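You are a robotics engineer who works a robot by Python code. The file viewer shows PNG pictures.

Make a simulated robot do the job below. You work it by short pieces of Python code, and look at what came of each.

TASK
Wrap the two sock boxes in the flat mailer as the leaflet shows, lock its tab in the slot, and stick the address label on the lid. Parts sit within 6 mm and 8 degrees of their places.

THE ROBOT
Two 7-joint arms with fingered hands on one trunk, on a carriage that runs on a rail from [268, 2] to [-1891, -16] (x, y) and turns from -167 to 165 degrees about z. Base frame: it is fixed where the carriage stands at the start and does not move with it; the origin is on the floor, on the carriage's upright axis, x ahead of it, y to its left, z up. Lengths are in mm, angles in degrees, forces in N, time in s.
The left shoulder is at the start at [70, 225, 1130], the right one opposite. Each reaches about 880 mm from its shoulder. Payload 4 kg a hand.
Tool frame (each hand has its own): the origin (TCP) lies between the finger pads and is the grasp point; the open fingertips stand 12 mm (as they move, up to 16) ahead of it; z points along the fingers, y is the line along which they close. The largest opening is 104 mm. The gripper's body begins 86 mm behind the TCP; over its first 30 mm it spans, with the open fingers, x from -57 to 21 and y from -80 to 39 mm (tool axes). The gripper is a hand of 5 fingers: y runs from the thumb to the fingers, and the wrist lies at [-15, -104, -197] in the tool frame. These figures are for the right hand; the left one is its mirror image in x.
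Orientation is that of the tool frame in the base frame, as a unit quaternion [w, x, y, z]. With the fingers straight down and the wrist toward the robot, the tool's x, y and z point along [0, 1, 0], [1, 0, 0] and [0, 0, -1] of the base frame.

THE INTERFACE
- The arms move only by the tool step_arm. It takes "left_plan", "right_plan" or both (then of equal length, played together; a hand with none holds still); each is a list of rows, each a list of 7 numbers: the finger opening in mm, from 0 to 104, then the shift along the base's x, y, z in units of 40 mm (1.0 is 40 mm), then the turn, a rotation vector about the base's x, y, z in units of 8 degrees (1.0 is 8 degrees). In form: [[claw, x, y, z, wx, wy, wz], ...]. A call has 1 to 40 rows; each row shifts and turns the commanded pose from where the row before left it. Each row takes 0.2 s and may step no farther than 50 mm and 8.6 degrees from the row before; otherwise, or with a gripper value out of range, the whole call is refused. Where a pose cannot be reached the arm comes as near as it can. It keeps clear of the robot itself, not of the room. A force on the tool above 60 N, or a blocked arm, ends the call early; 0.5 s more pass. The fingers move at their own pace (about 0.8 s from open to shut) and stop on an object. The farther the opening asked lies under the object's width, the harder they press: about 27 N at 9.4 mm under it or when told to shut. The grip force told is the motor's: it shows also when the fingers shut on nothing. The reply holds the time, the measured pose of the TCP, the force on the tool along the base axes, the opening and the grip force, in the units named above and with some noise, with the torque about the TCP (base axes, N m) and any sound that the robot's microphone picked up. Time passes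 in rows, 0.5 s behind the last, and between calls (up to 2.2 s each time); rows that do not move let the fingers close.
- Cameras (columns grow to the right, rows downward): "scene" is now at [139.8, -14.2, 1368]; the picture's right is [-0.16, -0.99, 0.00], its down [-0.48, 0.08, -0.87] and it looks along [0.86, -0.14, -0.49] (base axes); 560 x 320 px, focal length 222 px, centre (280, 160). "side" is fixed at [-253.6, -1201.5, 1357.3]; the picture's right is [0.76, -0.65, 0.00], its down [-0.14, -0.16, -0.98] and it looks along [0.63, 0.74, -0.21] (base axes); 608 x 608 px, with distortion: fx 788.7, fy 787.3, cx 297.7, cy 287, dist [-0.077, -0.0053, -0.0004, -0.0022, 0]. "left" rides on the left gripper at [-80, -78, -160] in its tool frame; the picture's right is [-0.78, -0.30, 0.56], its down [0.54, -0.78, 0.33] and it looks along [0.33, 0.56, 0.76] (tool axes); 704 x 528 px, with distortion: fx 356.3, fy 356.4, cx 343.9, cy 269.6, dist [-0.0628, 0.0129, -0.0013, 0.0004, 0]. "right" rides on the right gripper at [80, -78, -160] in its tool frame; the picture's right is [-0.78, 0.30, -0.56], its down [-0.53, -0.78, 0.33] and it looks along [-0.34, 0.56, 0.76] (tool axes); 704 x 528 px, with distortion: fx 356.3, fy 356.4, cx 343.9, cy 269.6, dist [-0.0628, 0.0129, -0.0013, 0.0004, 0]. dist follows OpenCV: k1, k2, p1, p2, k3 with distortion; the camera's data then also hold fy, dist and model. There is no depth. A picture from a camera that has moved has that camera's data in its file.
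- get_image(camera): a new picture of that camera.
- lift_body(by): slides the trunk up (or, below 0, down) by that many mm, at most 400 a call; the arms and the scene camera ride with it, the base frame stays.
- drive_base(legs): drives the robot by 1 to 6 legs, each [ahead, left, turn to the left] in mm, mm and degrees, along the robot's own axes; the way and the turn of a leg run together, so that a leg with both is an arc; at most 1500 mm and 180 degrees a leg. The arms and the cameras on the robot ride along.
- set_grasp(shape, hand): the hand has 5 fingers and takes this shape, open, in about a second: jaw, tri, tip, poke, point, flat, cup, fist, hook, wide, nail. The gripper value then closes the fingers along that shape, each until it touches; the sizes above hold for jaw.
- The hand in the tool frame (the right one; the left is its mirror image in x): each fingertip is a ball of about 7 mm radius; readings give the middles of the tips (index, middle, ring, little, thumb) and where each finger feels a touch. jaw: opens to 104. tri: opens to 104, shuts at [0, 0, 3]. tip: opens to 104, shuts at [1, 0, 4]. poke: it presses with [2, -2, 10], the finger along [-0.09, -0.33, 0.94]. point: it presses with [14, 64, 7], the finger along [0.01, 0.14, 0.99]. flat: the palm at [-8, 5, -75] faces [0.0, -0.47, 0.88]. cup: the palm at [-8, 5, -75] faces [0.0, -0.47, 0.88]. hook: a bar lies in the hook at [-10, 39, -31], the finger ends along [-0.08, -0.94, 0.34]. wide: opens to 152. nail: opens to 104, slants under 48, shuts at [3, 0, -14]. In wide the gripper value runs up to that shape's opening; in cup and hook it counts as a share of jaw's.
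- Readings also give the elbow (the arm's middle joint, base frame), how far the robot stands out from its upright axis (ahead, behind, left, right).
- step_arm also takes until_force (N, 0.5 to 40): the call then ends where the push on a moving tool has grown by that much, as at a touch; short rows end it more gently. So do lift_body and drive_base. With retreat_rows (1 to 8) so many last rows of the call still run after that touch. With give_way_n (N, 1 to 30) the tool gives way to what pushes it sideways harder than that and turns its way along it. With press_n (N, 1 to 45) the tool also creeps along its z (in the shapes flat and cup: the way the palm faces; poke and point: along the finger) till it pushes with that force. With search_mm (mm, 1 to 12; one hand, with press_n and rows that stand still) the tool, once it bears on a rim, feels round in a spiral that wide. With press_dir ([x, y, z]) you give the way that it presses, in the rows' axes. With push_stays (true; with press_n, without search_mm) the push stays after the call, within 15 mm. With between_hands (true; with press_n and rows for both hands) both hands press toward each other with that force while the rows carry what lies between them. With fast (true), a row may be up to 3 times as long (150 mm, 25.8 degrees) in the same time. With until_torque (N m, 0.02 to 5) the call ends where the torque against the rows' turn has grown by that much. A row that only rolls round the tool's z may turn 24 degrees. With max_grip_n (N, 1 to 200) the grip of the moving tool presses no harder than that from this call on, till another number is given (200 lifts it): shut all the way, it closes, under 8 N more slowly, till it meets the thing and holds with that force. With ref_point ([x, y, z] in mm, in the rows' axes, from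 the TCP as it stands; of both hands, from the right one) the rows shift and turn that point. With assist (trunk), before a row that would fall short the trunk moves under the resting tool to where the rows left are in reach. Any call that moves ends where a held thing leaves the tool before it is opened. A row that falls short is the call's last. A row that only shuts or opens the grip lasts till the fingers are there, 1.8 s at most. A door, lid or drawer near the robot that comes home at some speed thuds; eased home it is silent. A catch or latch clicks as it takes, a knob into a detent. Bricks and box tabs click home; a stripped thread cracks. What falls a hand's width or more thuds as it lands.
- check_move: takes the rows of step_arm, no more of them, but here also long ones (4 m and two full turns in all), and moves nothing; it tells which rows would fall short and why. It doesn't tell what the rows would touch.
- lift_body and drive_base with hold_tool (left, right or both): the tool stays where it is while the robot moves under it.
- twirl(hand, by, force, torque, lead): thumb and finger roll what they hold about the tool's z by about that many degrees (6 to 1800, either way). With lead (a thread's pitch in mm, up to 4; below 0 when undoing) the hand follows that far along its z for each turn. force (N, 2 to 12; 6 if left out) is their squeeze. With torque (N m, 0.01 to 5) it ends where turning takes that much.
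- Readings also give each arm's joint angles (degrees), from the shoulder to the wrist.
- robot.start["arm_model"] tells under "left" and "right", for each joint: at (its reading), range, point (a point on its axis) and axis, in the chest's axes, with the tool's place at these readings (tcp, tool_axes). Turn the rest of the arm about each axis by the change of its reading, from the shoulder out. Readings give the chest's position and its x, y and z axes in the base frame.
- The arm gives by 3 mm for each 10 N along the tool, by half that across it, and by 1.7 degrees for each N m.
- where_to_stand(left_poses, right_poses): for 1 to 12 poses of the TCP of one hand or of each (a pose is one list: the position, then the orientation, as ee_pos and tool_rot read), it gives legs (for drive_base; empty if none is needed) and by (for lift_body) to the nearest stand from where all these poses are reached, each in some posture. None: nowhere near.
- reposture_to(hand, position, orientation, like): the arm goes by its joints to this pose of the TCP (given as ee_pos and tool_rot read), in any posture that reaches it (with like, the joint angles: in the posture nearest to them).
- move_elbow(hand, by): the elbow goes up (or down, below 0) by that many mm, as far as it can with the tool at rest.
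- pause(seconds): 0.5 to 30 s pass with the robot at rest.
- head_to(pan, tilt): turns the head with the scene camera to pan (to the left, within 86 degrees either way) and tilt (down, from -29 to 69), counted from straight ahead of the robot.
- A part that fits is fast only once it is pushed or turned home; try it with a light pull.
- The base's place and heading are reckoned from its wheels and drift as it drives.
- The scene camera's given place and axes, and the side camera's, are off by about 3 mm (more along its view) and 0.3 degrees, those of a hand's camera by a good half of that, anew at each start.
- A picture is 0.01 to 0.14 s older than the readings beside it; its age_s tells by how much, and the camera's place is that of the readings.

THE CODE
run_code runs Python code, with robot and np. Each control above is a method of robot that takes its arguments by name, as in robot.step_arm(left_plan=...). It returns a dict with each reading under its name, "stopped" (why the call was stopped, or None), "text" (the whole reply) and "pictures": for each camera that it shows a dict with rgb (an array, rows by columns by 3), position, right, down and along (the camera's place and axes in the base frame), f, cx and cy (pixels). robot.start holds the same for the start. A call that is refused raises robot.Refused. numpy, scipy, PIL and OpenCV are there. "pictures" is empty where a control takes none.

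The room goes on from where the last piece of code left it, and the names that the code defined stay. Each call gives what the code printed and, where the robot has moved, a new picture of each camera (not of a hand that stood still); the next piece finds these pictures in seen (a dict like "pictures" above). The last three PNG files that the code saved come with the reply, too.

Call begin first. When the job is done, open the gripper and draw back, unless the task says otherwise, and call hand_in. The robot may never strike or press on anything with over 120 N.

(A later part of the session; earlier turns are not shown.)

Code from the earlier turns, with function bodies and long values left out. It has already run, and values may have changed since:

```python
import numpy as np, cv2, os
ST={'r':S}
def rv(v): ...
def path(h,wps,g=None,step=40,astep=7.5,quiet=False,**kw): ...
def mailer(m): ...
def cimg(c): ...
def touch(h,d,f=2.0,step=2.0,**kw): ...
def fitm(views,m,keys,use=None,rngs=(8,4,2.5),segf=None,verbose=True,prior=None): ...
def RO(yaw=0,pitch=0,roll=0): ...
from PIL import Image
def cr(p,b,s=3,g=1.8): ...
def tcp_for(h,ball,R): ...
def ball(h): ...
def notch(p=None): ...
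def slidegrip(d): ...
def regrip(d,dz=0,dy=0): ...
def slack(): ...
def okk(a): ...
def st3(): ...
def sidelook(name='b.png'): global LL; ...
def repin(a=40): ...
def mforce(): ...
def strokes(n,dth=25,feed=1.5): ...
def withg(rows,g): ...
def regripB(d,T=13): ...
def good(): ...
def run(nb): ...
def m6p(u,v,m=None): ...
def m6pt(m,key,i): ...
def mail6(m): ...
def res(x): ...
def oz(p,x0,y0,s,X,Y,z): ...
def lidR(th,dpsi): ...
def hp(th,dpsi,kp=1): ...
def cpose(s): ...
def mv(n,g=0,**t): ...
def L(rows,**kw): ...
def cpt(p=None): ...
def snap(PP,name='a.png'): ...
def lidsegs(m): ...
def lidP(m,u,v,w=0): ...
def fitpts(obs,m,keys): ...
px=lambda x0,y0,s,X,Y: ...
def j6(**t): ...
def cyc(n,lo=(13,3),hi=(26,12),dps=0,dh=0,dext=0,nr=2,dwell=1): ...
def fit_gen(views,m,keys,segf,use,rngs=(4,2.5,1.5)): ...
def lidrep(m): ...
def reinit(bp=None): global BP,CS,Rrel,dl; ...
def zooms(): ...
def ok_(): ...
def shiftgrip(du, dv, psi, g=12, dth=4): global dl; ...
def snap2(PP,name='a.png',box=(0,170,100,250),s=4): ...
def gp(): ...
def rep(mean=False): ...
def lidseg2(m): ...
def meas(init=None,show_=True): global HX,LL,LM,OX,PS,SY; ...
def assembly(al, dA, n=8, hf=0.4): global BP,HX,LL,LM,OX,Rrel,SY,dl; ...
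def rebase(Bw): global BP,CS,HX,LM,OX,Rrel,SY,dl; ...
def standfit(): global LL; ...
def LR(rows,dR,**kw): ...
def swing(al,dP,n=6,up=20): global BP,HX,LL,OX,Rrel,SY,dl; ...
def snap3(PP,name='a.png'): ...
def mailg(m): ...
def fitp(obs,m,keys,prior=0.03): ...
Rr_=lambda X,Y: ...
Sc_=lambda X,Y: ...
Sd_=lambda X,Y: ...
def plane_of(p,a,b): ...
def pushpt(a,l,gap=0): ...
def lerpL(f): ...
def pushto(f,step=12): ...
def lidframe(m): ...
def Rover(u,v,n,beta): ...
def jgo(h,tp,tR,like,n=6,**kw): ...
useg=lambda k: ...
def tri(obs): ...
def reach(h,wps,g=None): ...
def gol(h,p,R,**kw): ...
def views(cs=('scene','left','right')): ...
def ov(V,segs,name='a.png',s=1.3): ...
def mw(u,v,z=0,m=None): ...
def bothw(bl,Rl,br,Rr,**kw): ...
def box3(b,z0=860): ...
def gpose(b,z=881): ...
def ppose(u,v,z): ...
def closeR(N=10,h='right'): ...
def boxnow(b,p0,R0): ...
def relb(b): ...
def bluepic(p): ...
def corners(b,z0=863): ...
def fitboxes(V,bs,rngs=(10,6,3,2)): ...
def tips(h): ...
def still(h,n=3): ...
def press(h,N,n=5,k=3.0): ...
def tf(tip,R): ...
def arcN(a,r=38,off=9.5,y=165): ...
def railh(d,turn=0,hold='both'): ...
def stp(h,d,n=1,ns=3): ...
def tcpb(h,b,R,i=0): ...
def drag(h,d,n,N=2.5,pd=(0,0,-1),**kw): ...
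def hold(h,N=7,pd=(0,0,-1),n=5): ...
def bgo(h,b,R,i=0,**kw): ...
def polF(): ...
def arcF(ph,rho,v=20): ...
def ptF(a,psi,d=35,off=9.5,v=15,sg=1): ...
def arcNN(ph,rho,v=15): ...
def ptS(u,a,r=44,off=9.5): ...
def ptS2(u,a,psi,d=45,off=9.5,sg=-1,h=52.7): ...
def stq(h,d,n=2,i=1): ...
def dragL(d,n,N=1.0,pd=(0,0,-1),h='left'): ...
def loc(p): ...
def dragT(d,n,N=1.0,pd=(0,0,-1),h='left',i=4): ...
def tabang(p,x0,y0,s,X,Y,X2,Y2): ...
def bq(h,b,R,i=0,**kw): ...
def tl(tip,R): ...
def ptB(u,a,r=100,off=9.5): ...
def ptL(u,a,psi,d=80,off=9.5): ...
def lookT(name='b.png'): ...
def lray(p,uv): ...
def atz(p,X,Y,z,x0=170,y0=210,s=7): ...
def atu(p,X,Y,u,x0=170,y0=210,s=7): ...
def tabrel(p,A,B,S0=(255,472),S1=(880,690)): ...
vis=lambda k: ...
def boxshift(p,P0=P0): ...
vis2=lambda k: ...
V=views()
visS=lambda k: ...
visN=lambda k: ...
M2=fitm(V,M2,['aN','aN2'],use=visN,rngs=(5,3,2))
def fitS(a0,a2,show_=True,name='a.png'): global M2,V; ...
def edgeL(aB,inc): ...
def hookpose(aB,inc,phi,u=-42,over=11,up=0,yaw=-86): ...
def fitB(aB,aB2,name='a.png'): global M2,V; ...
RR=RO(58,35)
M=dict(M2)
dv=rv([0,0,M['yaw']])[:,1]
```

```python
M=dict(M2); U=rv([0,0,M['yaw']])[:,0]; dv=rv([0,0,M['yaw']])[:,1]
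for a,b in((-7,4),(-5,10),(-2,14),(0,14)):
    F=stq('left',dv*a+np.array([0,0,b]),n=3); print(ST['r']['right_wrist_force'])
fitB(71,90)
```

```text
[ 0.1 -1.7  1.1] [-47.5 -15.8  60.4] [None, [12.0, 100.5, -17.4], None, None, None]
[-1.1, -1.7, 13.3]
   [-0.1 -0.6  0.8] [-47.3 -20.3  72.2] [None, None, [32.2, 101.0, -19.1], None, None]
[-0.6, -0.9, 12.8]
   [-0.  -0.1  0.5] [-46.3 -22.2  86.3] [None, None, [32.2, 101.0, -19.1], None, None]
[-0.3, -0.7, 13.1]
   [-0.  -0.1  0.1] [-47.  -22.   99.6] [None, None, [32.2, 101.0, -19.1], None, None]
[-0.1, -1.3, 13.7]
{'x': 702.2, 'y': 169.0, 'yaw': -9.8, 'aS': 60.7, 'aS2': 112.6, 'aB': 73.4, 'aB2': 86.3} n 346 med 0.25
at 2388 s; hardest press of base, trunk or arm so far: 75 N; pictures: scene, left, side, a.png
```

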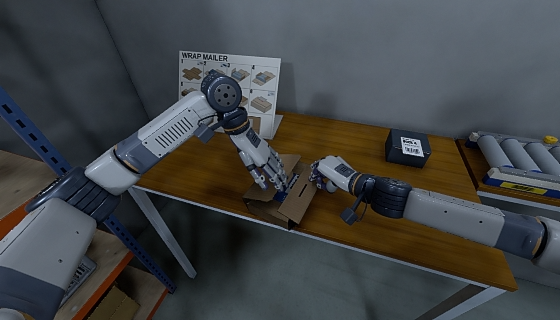

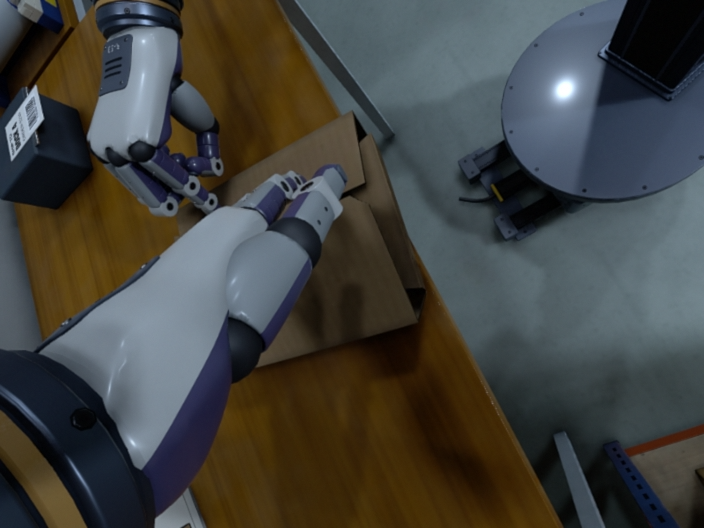

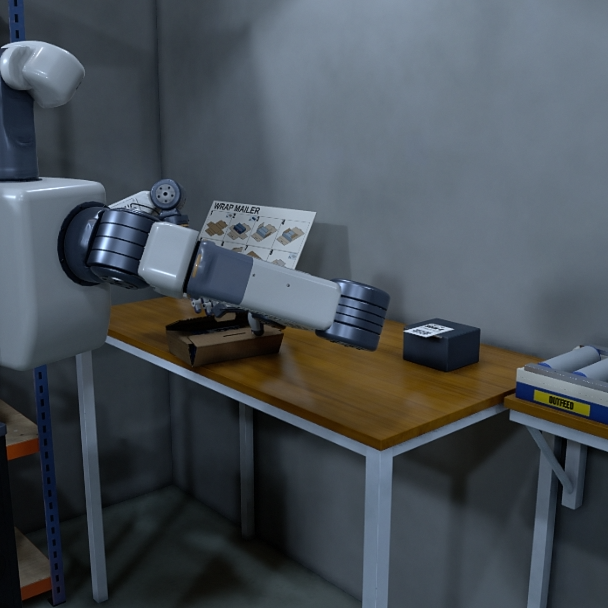

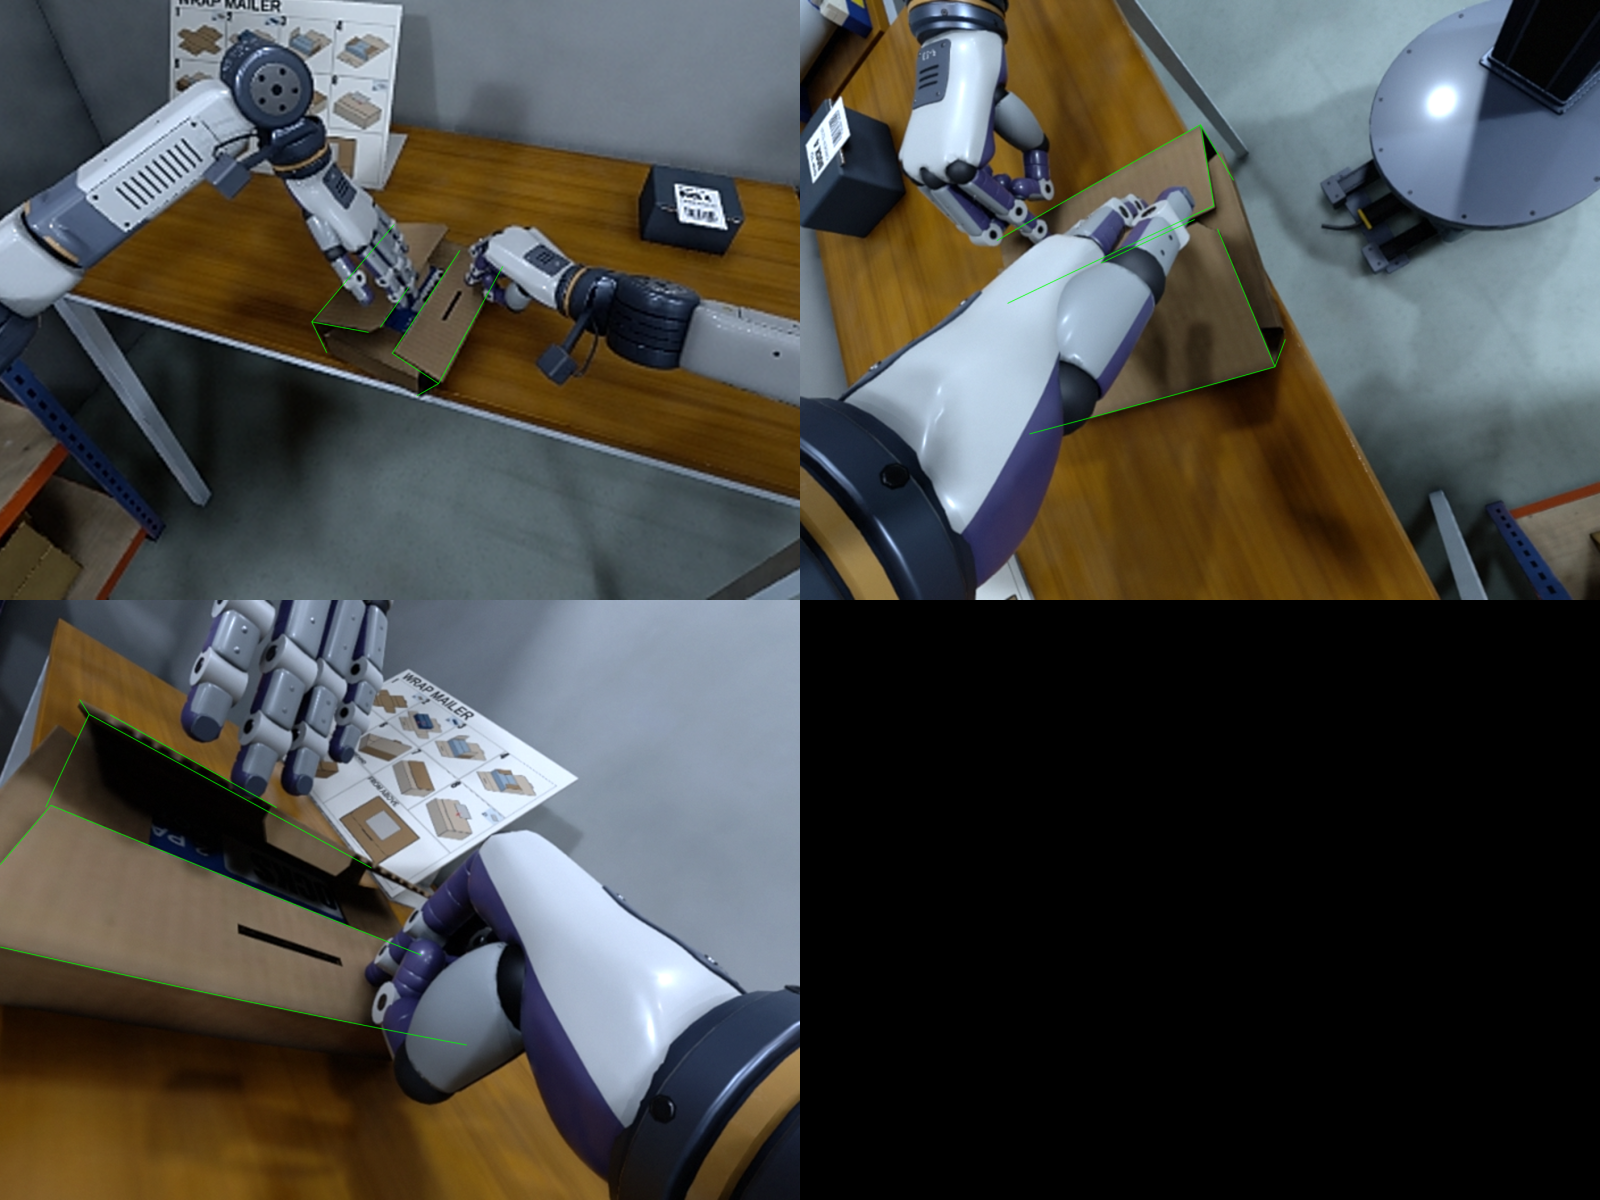

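```python
M=dict(M2); U=rv([0,0,M['yaw']])[:,0]; dv=rv([0,0,M['yaw']])[:,1]
RL=RO(-86,18)
w=[(tcpb('left',mw(-30,30,125),RO(-86,-5),1),RO(-86,-5)),(tcpb('left',mw(0,102,90),RL,1),RL),(tcpb('left',mw(0,100,45),RL,1),RL)]
if reach('left',w): path('left',w,step=20,astep=5)
print([loc(t) for t in tips('left')],ST['r']['left_joint angles'],ST['r']['left_elbow'],still('left'),still('right'),loc(ball('right')))
fitB(73,86)
```

```text
t=2391.3 stopped=None
  left p=[702.7, 360.6, 852.7] q=[0.154, 0.987, 0.034, 0.005] F=[-0.3, 0.5, 0.1] T=[0.0, -0.01, 0.02] gap=96.2 gf=0.0
  right_touch: [[2.0, 1.9, 7.9], None, None, None, None]
[array([-24.5, 104. ,  46.6]), array([ 0.1, 99.2, 44.5]), array([ 20.4, 113.2,  44.5]), array([ 36.1, 143.5,  49.9]), array([-61.8, 141.7,  54.2])] [59.6, 25.1, -41.8, 39.1, 101.6, -95.6, -96.7] [398.4, 441.1, 1032.2] [-0.  -0.5 -0.3] [-0.7 -0.8 13.1] [ 41.8 -64.   57.3]
{'x': 701.7, 'y': 166.6, 'yaw': -9.5, 'aS': 63.1, 'aS2': 110.6, 'aB': 69.0, 'aB2': 90.6} n 325 med 0.24
at 2393 s; hardest press of base, trunk or arm so far: 75 N; pictures: scene, left, side, a.png
```

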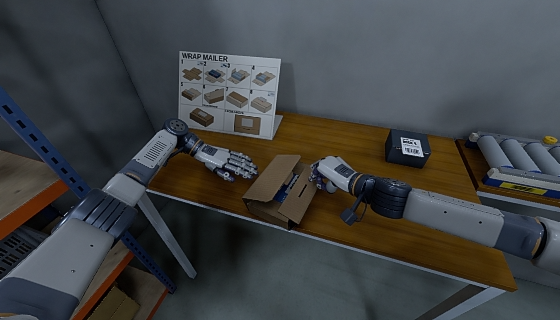

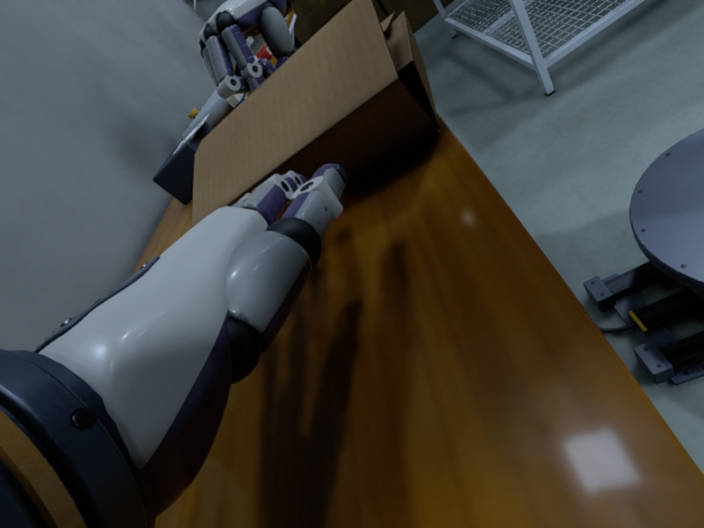

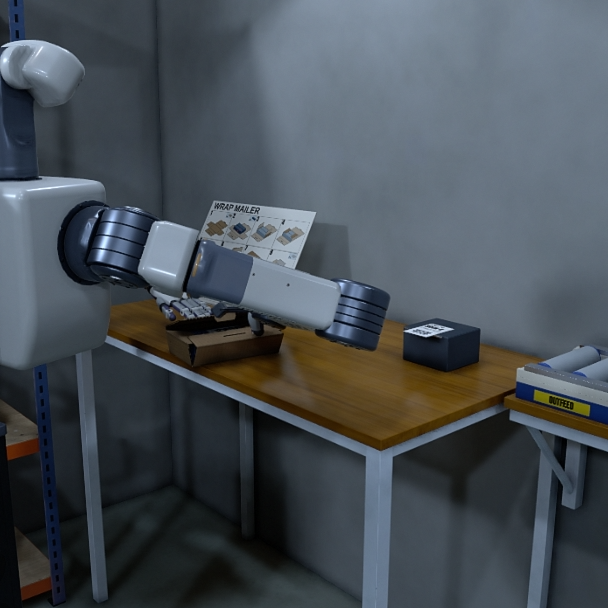

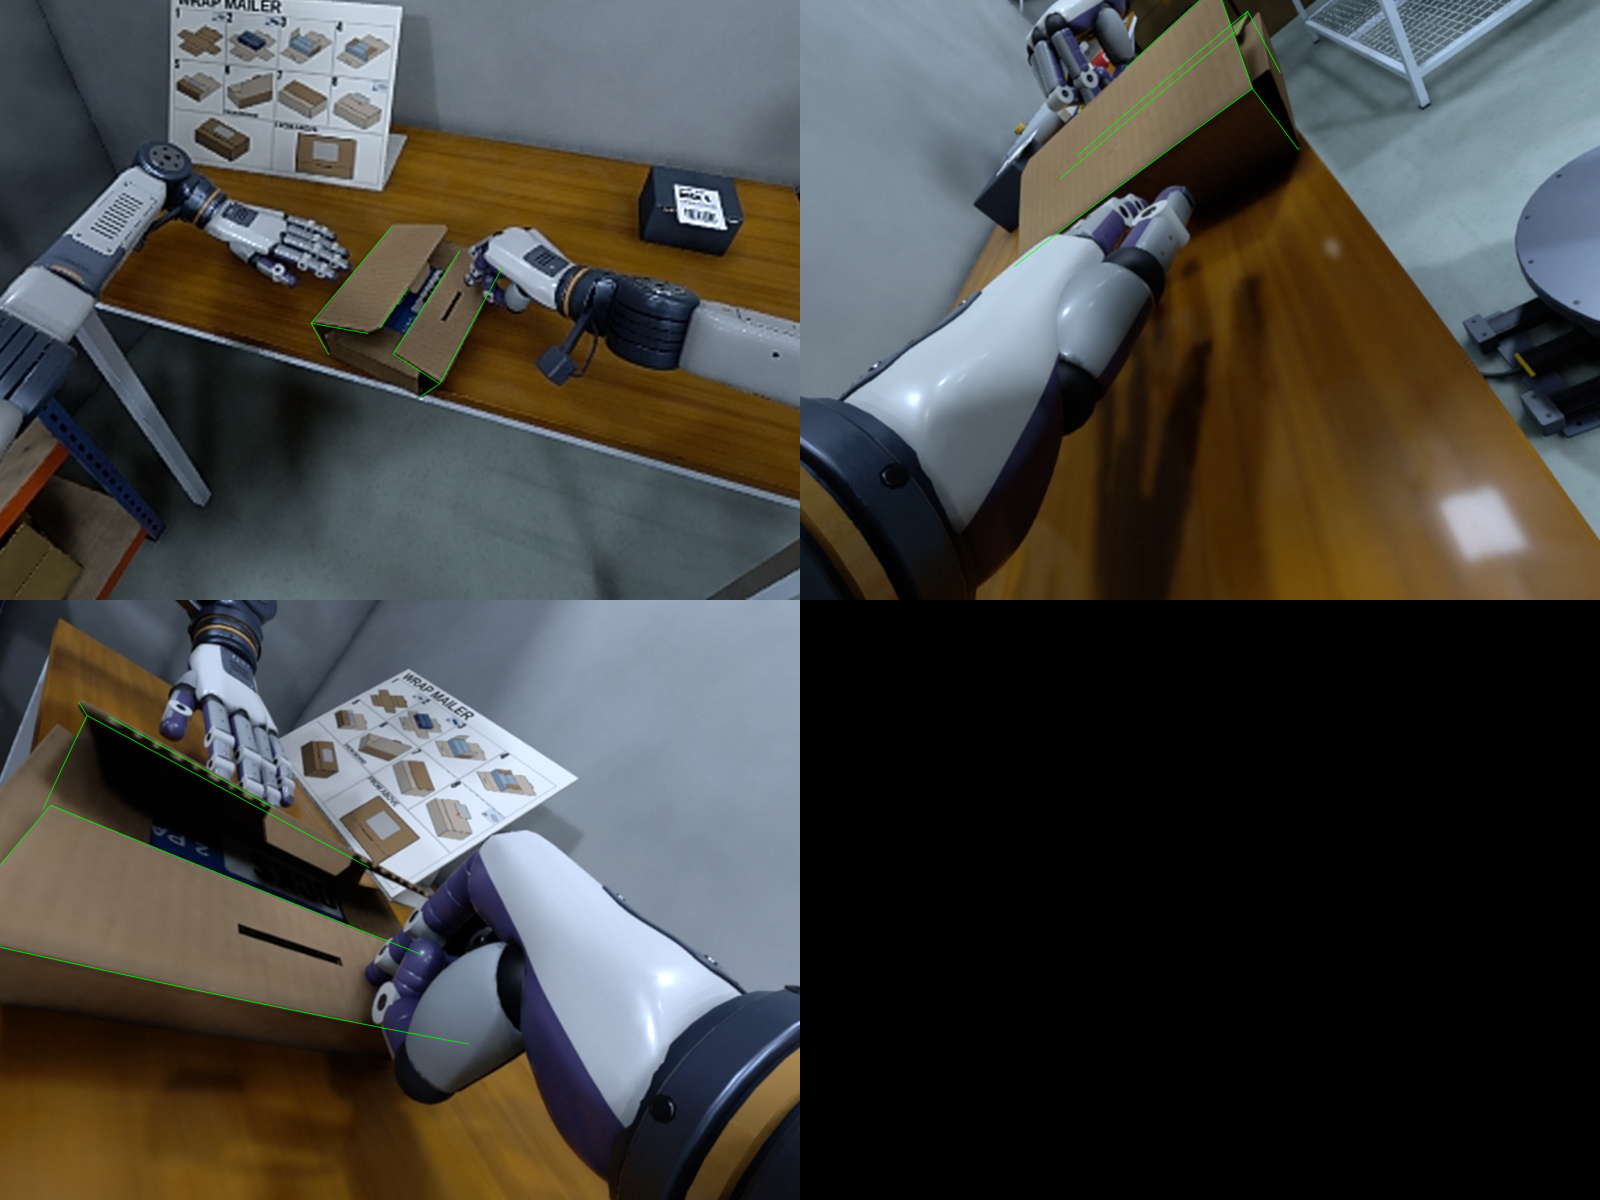

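```python
M=dict(M2); U=rv([0,0,M['yaw']])[:,0]; dv=rv([0,0,M['yaw']])[:,1]
bq('left',mw(0,89,45),RL,i=1,step=5)
print(loc(ball('right')))
F=stq('right',np.array([0,0,7])-dv*1,n=3,i=0)
F=stq('right',np.array([0,0,8])-dv*4,n=3,i=0)
F=stq('right',np.array([0,0,9])-dv*6,n=3,i=0)
fitS(64,84)
```

```text
None [-0.   0.   0.1] [ 1.8 88.4 45.9] [None, None, [32.2, 101.0, -19.1], None, None]
[ 40.4 -62.2  57.1]
   [-0.7  1.5  5.9] [ 41.2 -61.9  58.6] [[2.2, 0.9, 7.3], None, None, None, None]
   [-0.   0.1  1.9] [ 41.9 -67.9  63.5] [[4.0, 5.8, 10.3], None, None, None, None]
   [-0.1 -0.1  0.1] [ 42.6 -76.9  73.2] [[4.0, 5.8, 10.3], None, None, None, None]
{'x': 701.5, 'y': 166.8, 'yaw': -9.2, 'aS': 63.2, 'aS2': 81.4} n 339 med 0.49
at 2400 s; hardest press of base, trunk or arm so far: 75 N; pictures: scene, right, left, side, a.png
```

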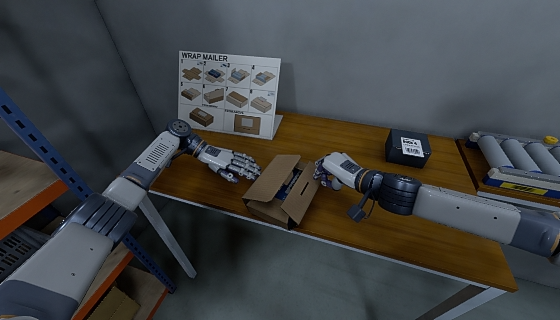

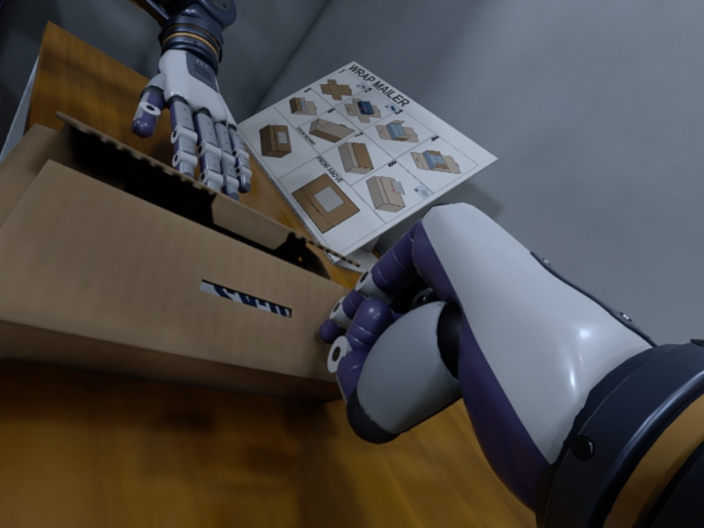

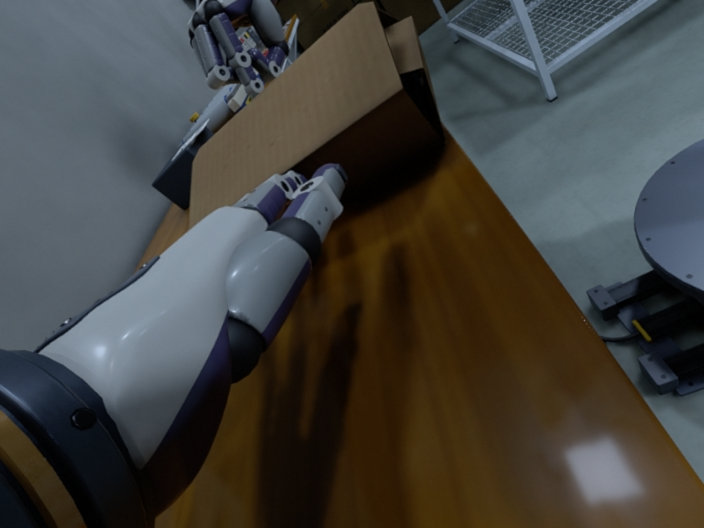

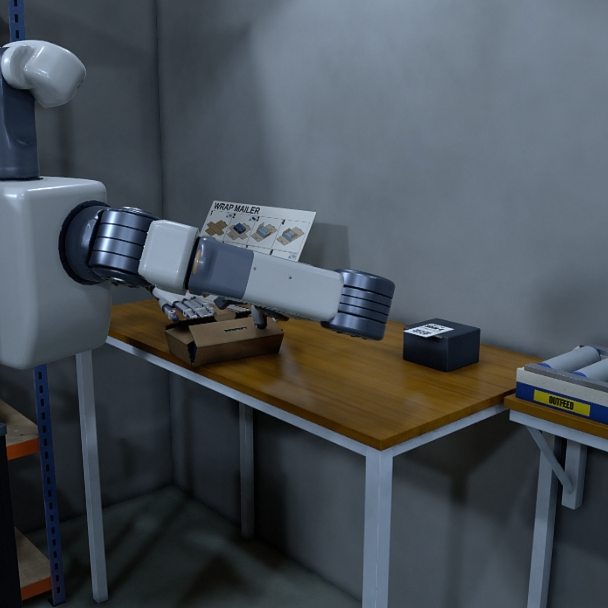

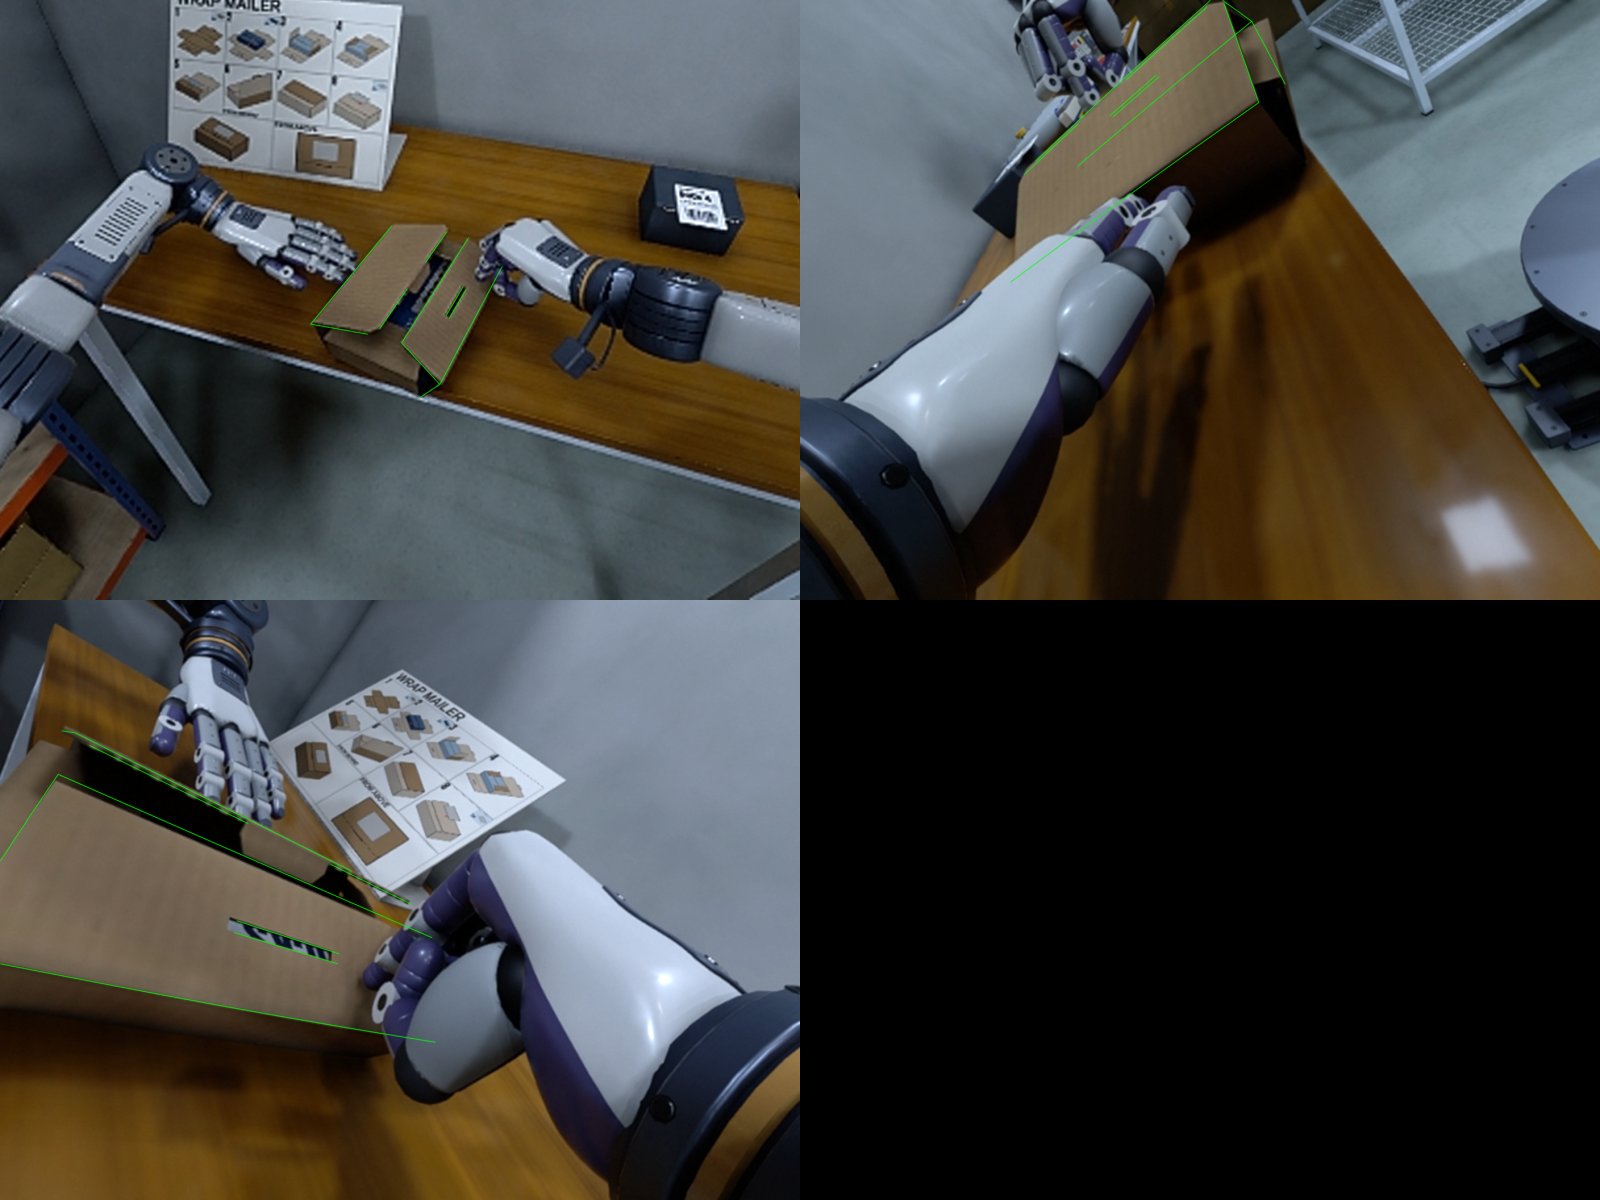

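```python
def ballS(a,inc,d,u=43,off=7.5):
    a=np.radians(a);i=np.radians(inc)
    return mw(u,-M['W']/2-52.7*np.cos(a)+d*np.cos(i)-off*np.sin(i),0.3+52.7*np.sin(a)+d*np.sin(i)+off*np.cos(i))
RR=RO(58,38)
bq('right',ballS(62,32,12,off=11),RR,step=4,astep=2)
for s in [(64,25,12),(68,17,13),(73,10,14),(79,5,15)]:
    print(s,loc(ballS(*s))); b=ballS(*s); gol('right',tcp_for('right',b,RR),RR,step=2.5,quiet=True); print('  ',still('right'),loc(ball('right')),ST['r']['right_fingertips'][0],ST['r']['left_wrist_force'])
M2.update(aS=78,aS2=96); fitB(72,89)
```

```text
None [-0.2 -0.2  1.7] [ 42.5 -84.   60.2] [[5.5, 3.8, 11.2], None, None, None, None]
(64, 25, 12) [ 43.  -79.2  59.5]
   [-1.  -1.4  1.9] [ 42.9 -78.2  62.8] [2.1, 0.9, 2.8] [0.3, -0.5, 0.0]
(68, 17, 13) [ 43.  -73.3  60.1]
   [ 0.9 -0.8  4.7] [ 44.8 -73.7  60.1] [1.9, 0.1, 2.9] [0.5, -0.1, 0.5]
(73, 10, 14) [ 43.  -66.7  60.5]
   [ 0.1 -2.2  2.7] [ 42.4 -66.3  60.4] [1.8, 0.8, 3.1] [-0.7, 0.8, 0.6]
(79, 5, 15) [ 43.  -59.5  60.8]
   [-0.1 -1.   1.8] [ 42.5 -56.4  62.2] [1.7, 3.7, 4.0] [0.0, 0.1, 0.0]
{'x': 701.7, 'y': 167.4, 'yaw': -8.7, 'aS': 77.9, 'aS2': 94.8, 'aB': 70.8, 'aB2': 88.8} n 331 med 0.32
at 2410 s; hardest press of base, trunk or arm so far: 75 N; pictures: scene, right, side, a.png
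```

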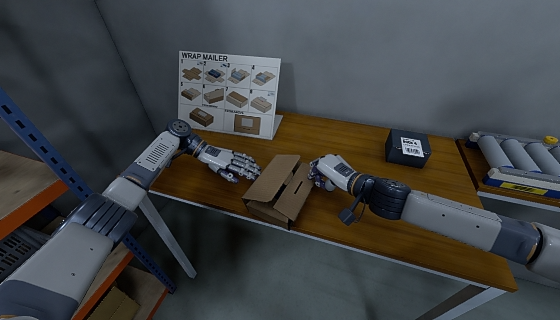

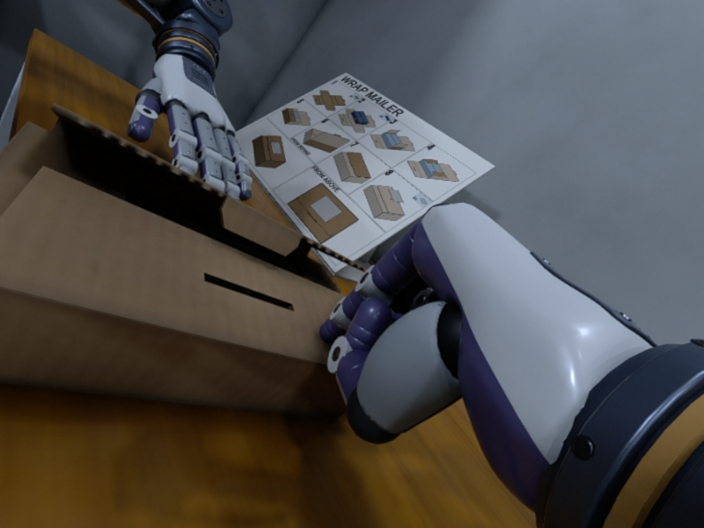

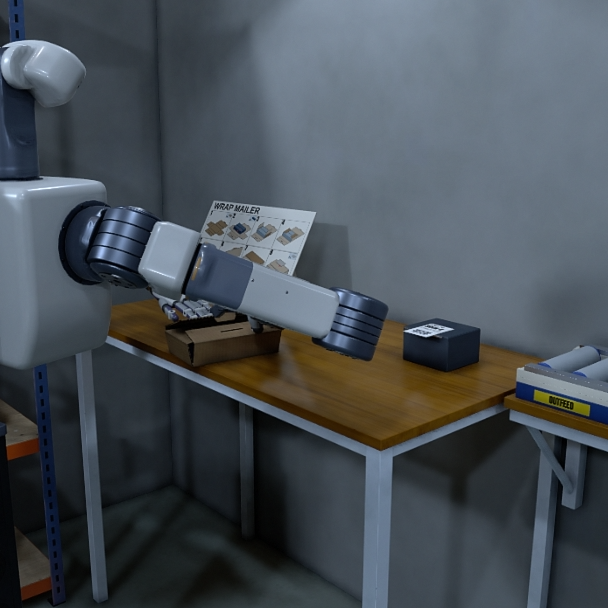

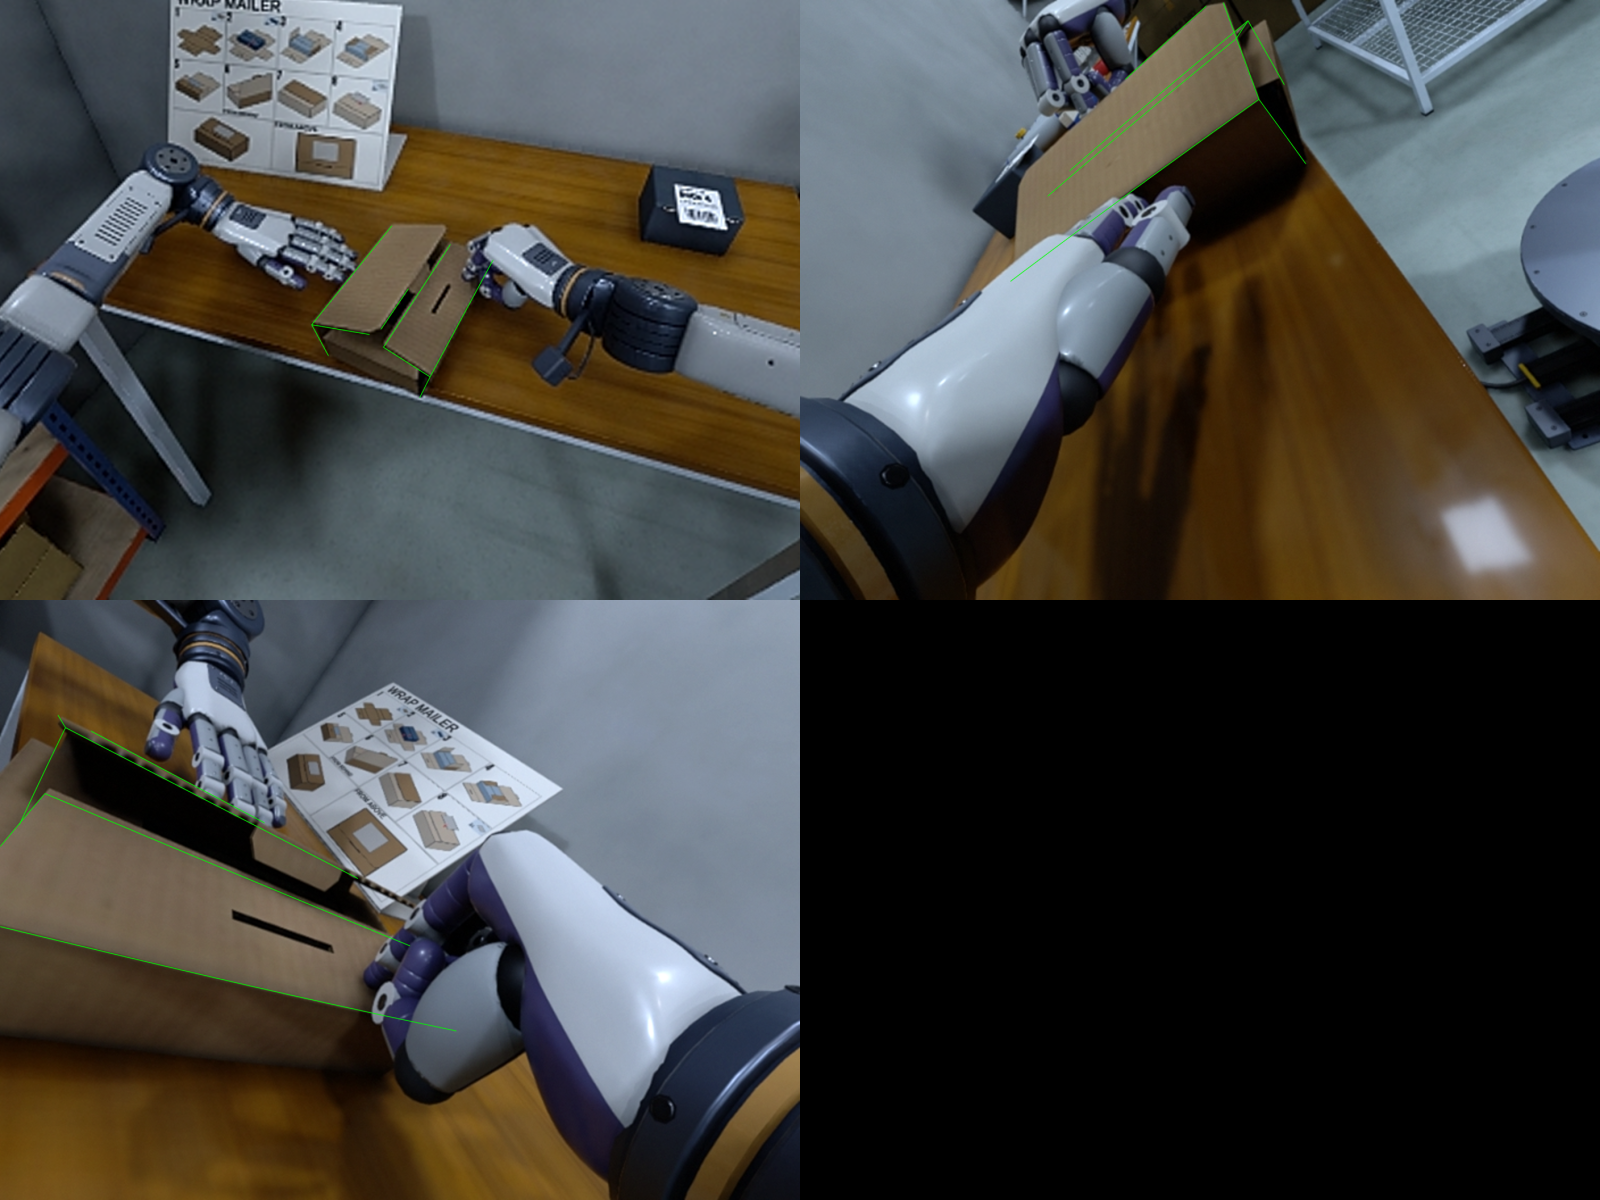

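```python
M=dict(M2); U=rv([0,0,M['yaw']])[:,0]; dv=rv([0,0,M['yaw']])[:,1]
F=stq('right',np.array([0,0,-2.5]),i=0)
for k in range(3):
    dz=float(np.clip((F[2]-5.5)/3,-1.5,1))
    F=stq('right',dv*3.5+np.array([0,0,dz]),n=2,i=0); print(ST['r']['left_wrist_force'])
M2.update(aS=88,aS2=92); fitB(72,89)
```

```text
[ 0.1 -1.   4.9] [ 42.2 -61.3  61.7] [[2.7, -2.8, 6.6], None, None, None, None]
   [-0.4 -1.4  4.7] [ 42.  -58.6  60.9] [[2.3, -2.5, 7.3], None, None, None, None]
[0.6, 0.5, 0.4]
   [-1.1 -1.8  4.2] [ 41.5 -51.7  60.1] [[2.0, -1.1, 7.4], None, None, None, None]
[1.2, -0.2, 0.4]
   [-1.2 -2.2  4.2] [ 40.9 -48.2  59.6] [[1.4, -0.7, 7.4], None, None, None, None]
[0.0, 0.4, 1.0]
{'x': 700.9, 'y': 170.3, 'yaw': -9.3, 'aS': 84.6, 'aS2': 95.3, 'aB': 75.1, 'aB2': 86.4} n 331 med 0.23
at 2418 s; hardest press of base, trunk or arm so far: 75 N; pictures: scene, right, side, a.png
```

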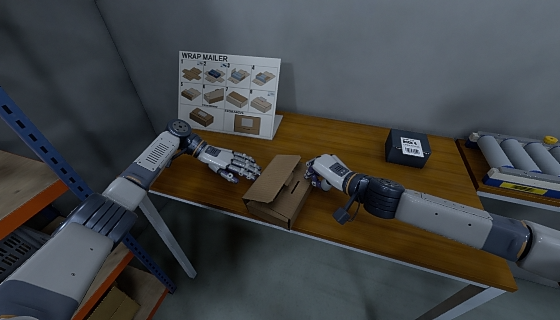

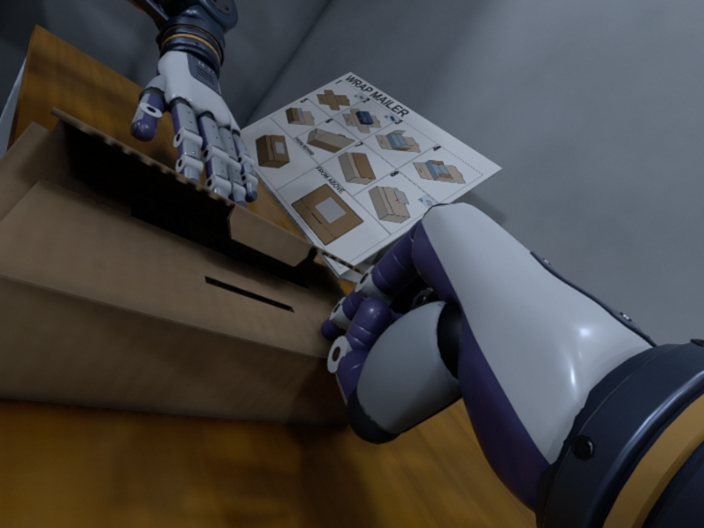

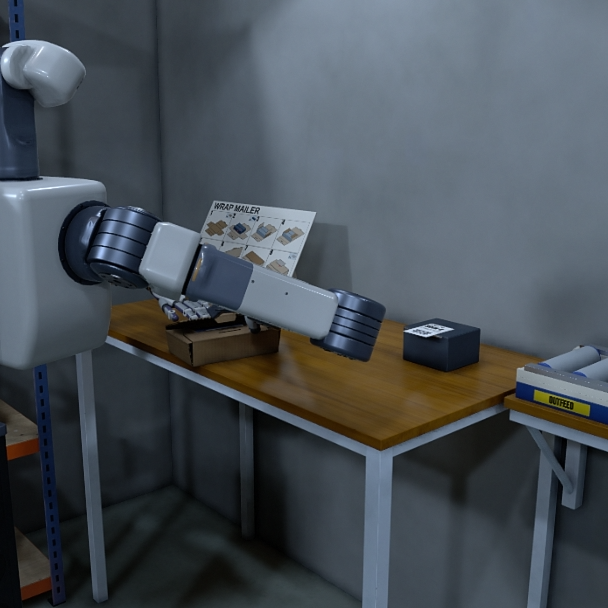

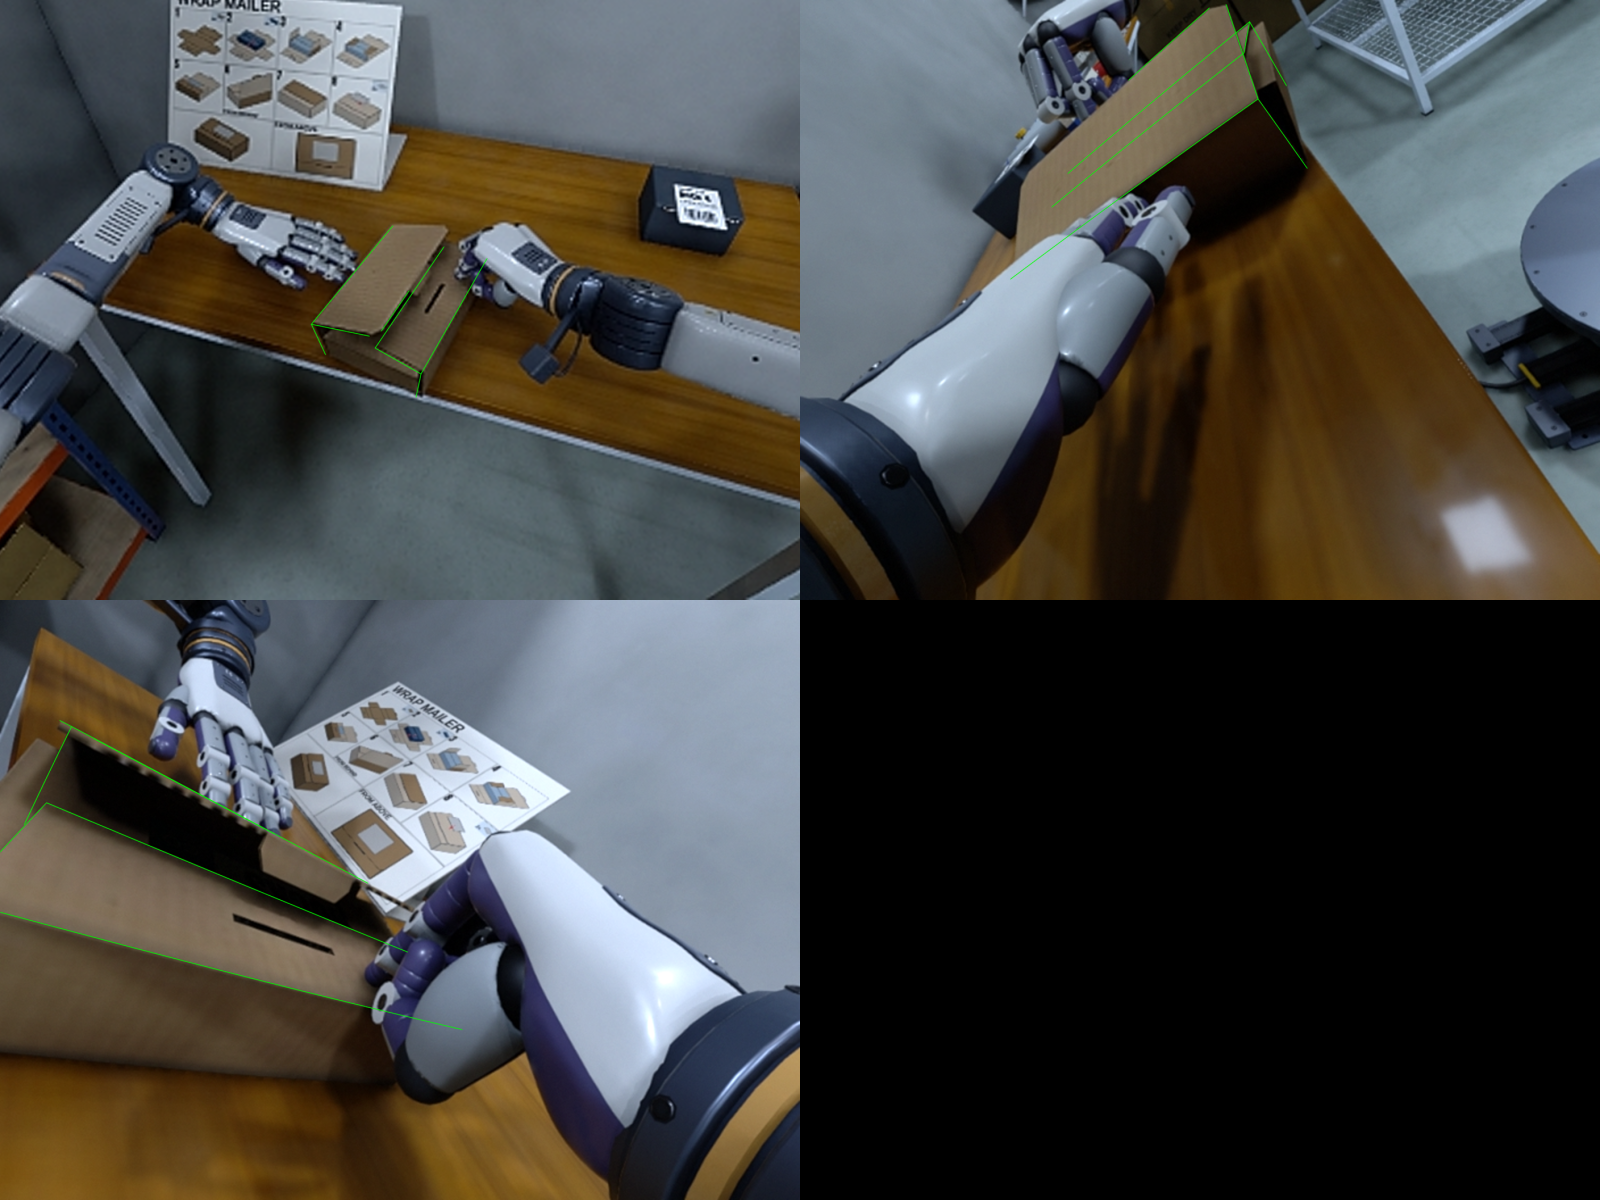

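```python
def fitA(name='a.png',show_=True,**init):
    global M2,V
    V=views(); use=lambda k:k in('Swn','Sc1','Sc0','Bc0','Sdn','Bdn','Ben','Bc1','Bwn','slota','slotb')
    M2={**M2,**init}
    M2=fitm(V,M2,['x','y','yaw','aS','aS2','aB','aB2'],use=use,rngs=(7,5,3,2))
    if show_: ov(V,[v for k,v in mailer(M2).items() if use(k)],name)
fitA(show_=False,y=168,aS=88,aS2=92,aB=71,aB2=89)
M=dict(M2); U=rv([0,0,M['yaw']])[:,0]; dv=rv([0,0,M['yaw']])[:,1]
print(loc(ball('right')),loc(tips('left')[1]))
ims=[]
for k in range(3):
    F=stq('left',-dv*3.5+np.array([0,0,0.5]),n=2); print(ST['r']['right_wrist_force'])
    p=cimg('right'); ims.append(cr(p,(170,210,350,340),3.5,1.8))
Image.fromarray(np.hstack(ims)).save('c.png')
fitA(aB=82,aB2=89)
```

```text
{'x': 700.6, 'y': 166.4, 'yaw': -9.2, 'aS': 88.6, 'aS2': 89.5, 'aB': 71.4, 'aB2': 89.3} n 400 med 0.43
[ 42.2 -46.8  59.6] [ 4.8 89.6 44.6]
   [-0.1  0.6 -0. ] [ 2.9 88.2 37.6] [None, [7.4, 113.9, -17.7], None, None, None]
[-0.8, -0.8, 4.2]
   [ 0.4  1.1 -0.8] [ 4.4 82.5 51.6] [None, [5.9, 116.3, -21.8], None, None, None]
[0.0, -0.2, 4.1]
   [0.5 1.7 0.1] [ 1.5 78.9 46.7] [None, [7.0, 112.6, -17.1], None, None, None]
[-0.2, -0.9, 3.2]
{'x': 700.5, 'y': 166.4, 'yaw': -9.1, 'aS': 88.7, 'aS2': 89.4, 'aB': 80.0, 'aB2': 89.7} n 400 med 0.29
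at 2425 s; hardest press of base, trunk or arm so far: 75 N; pictures: scene, left, side, c.png, a.png
```

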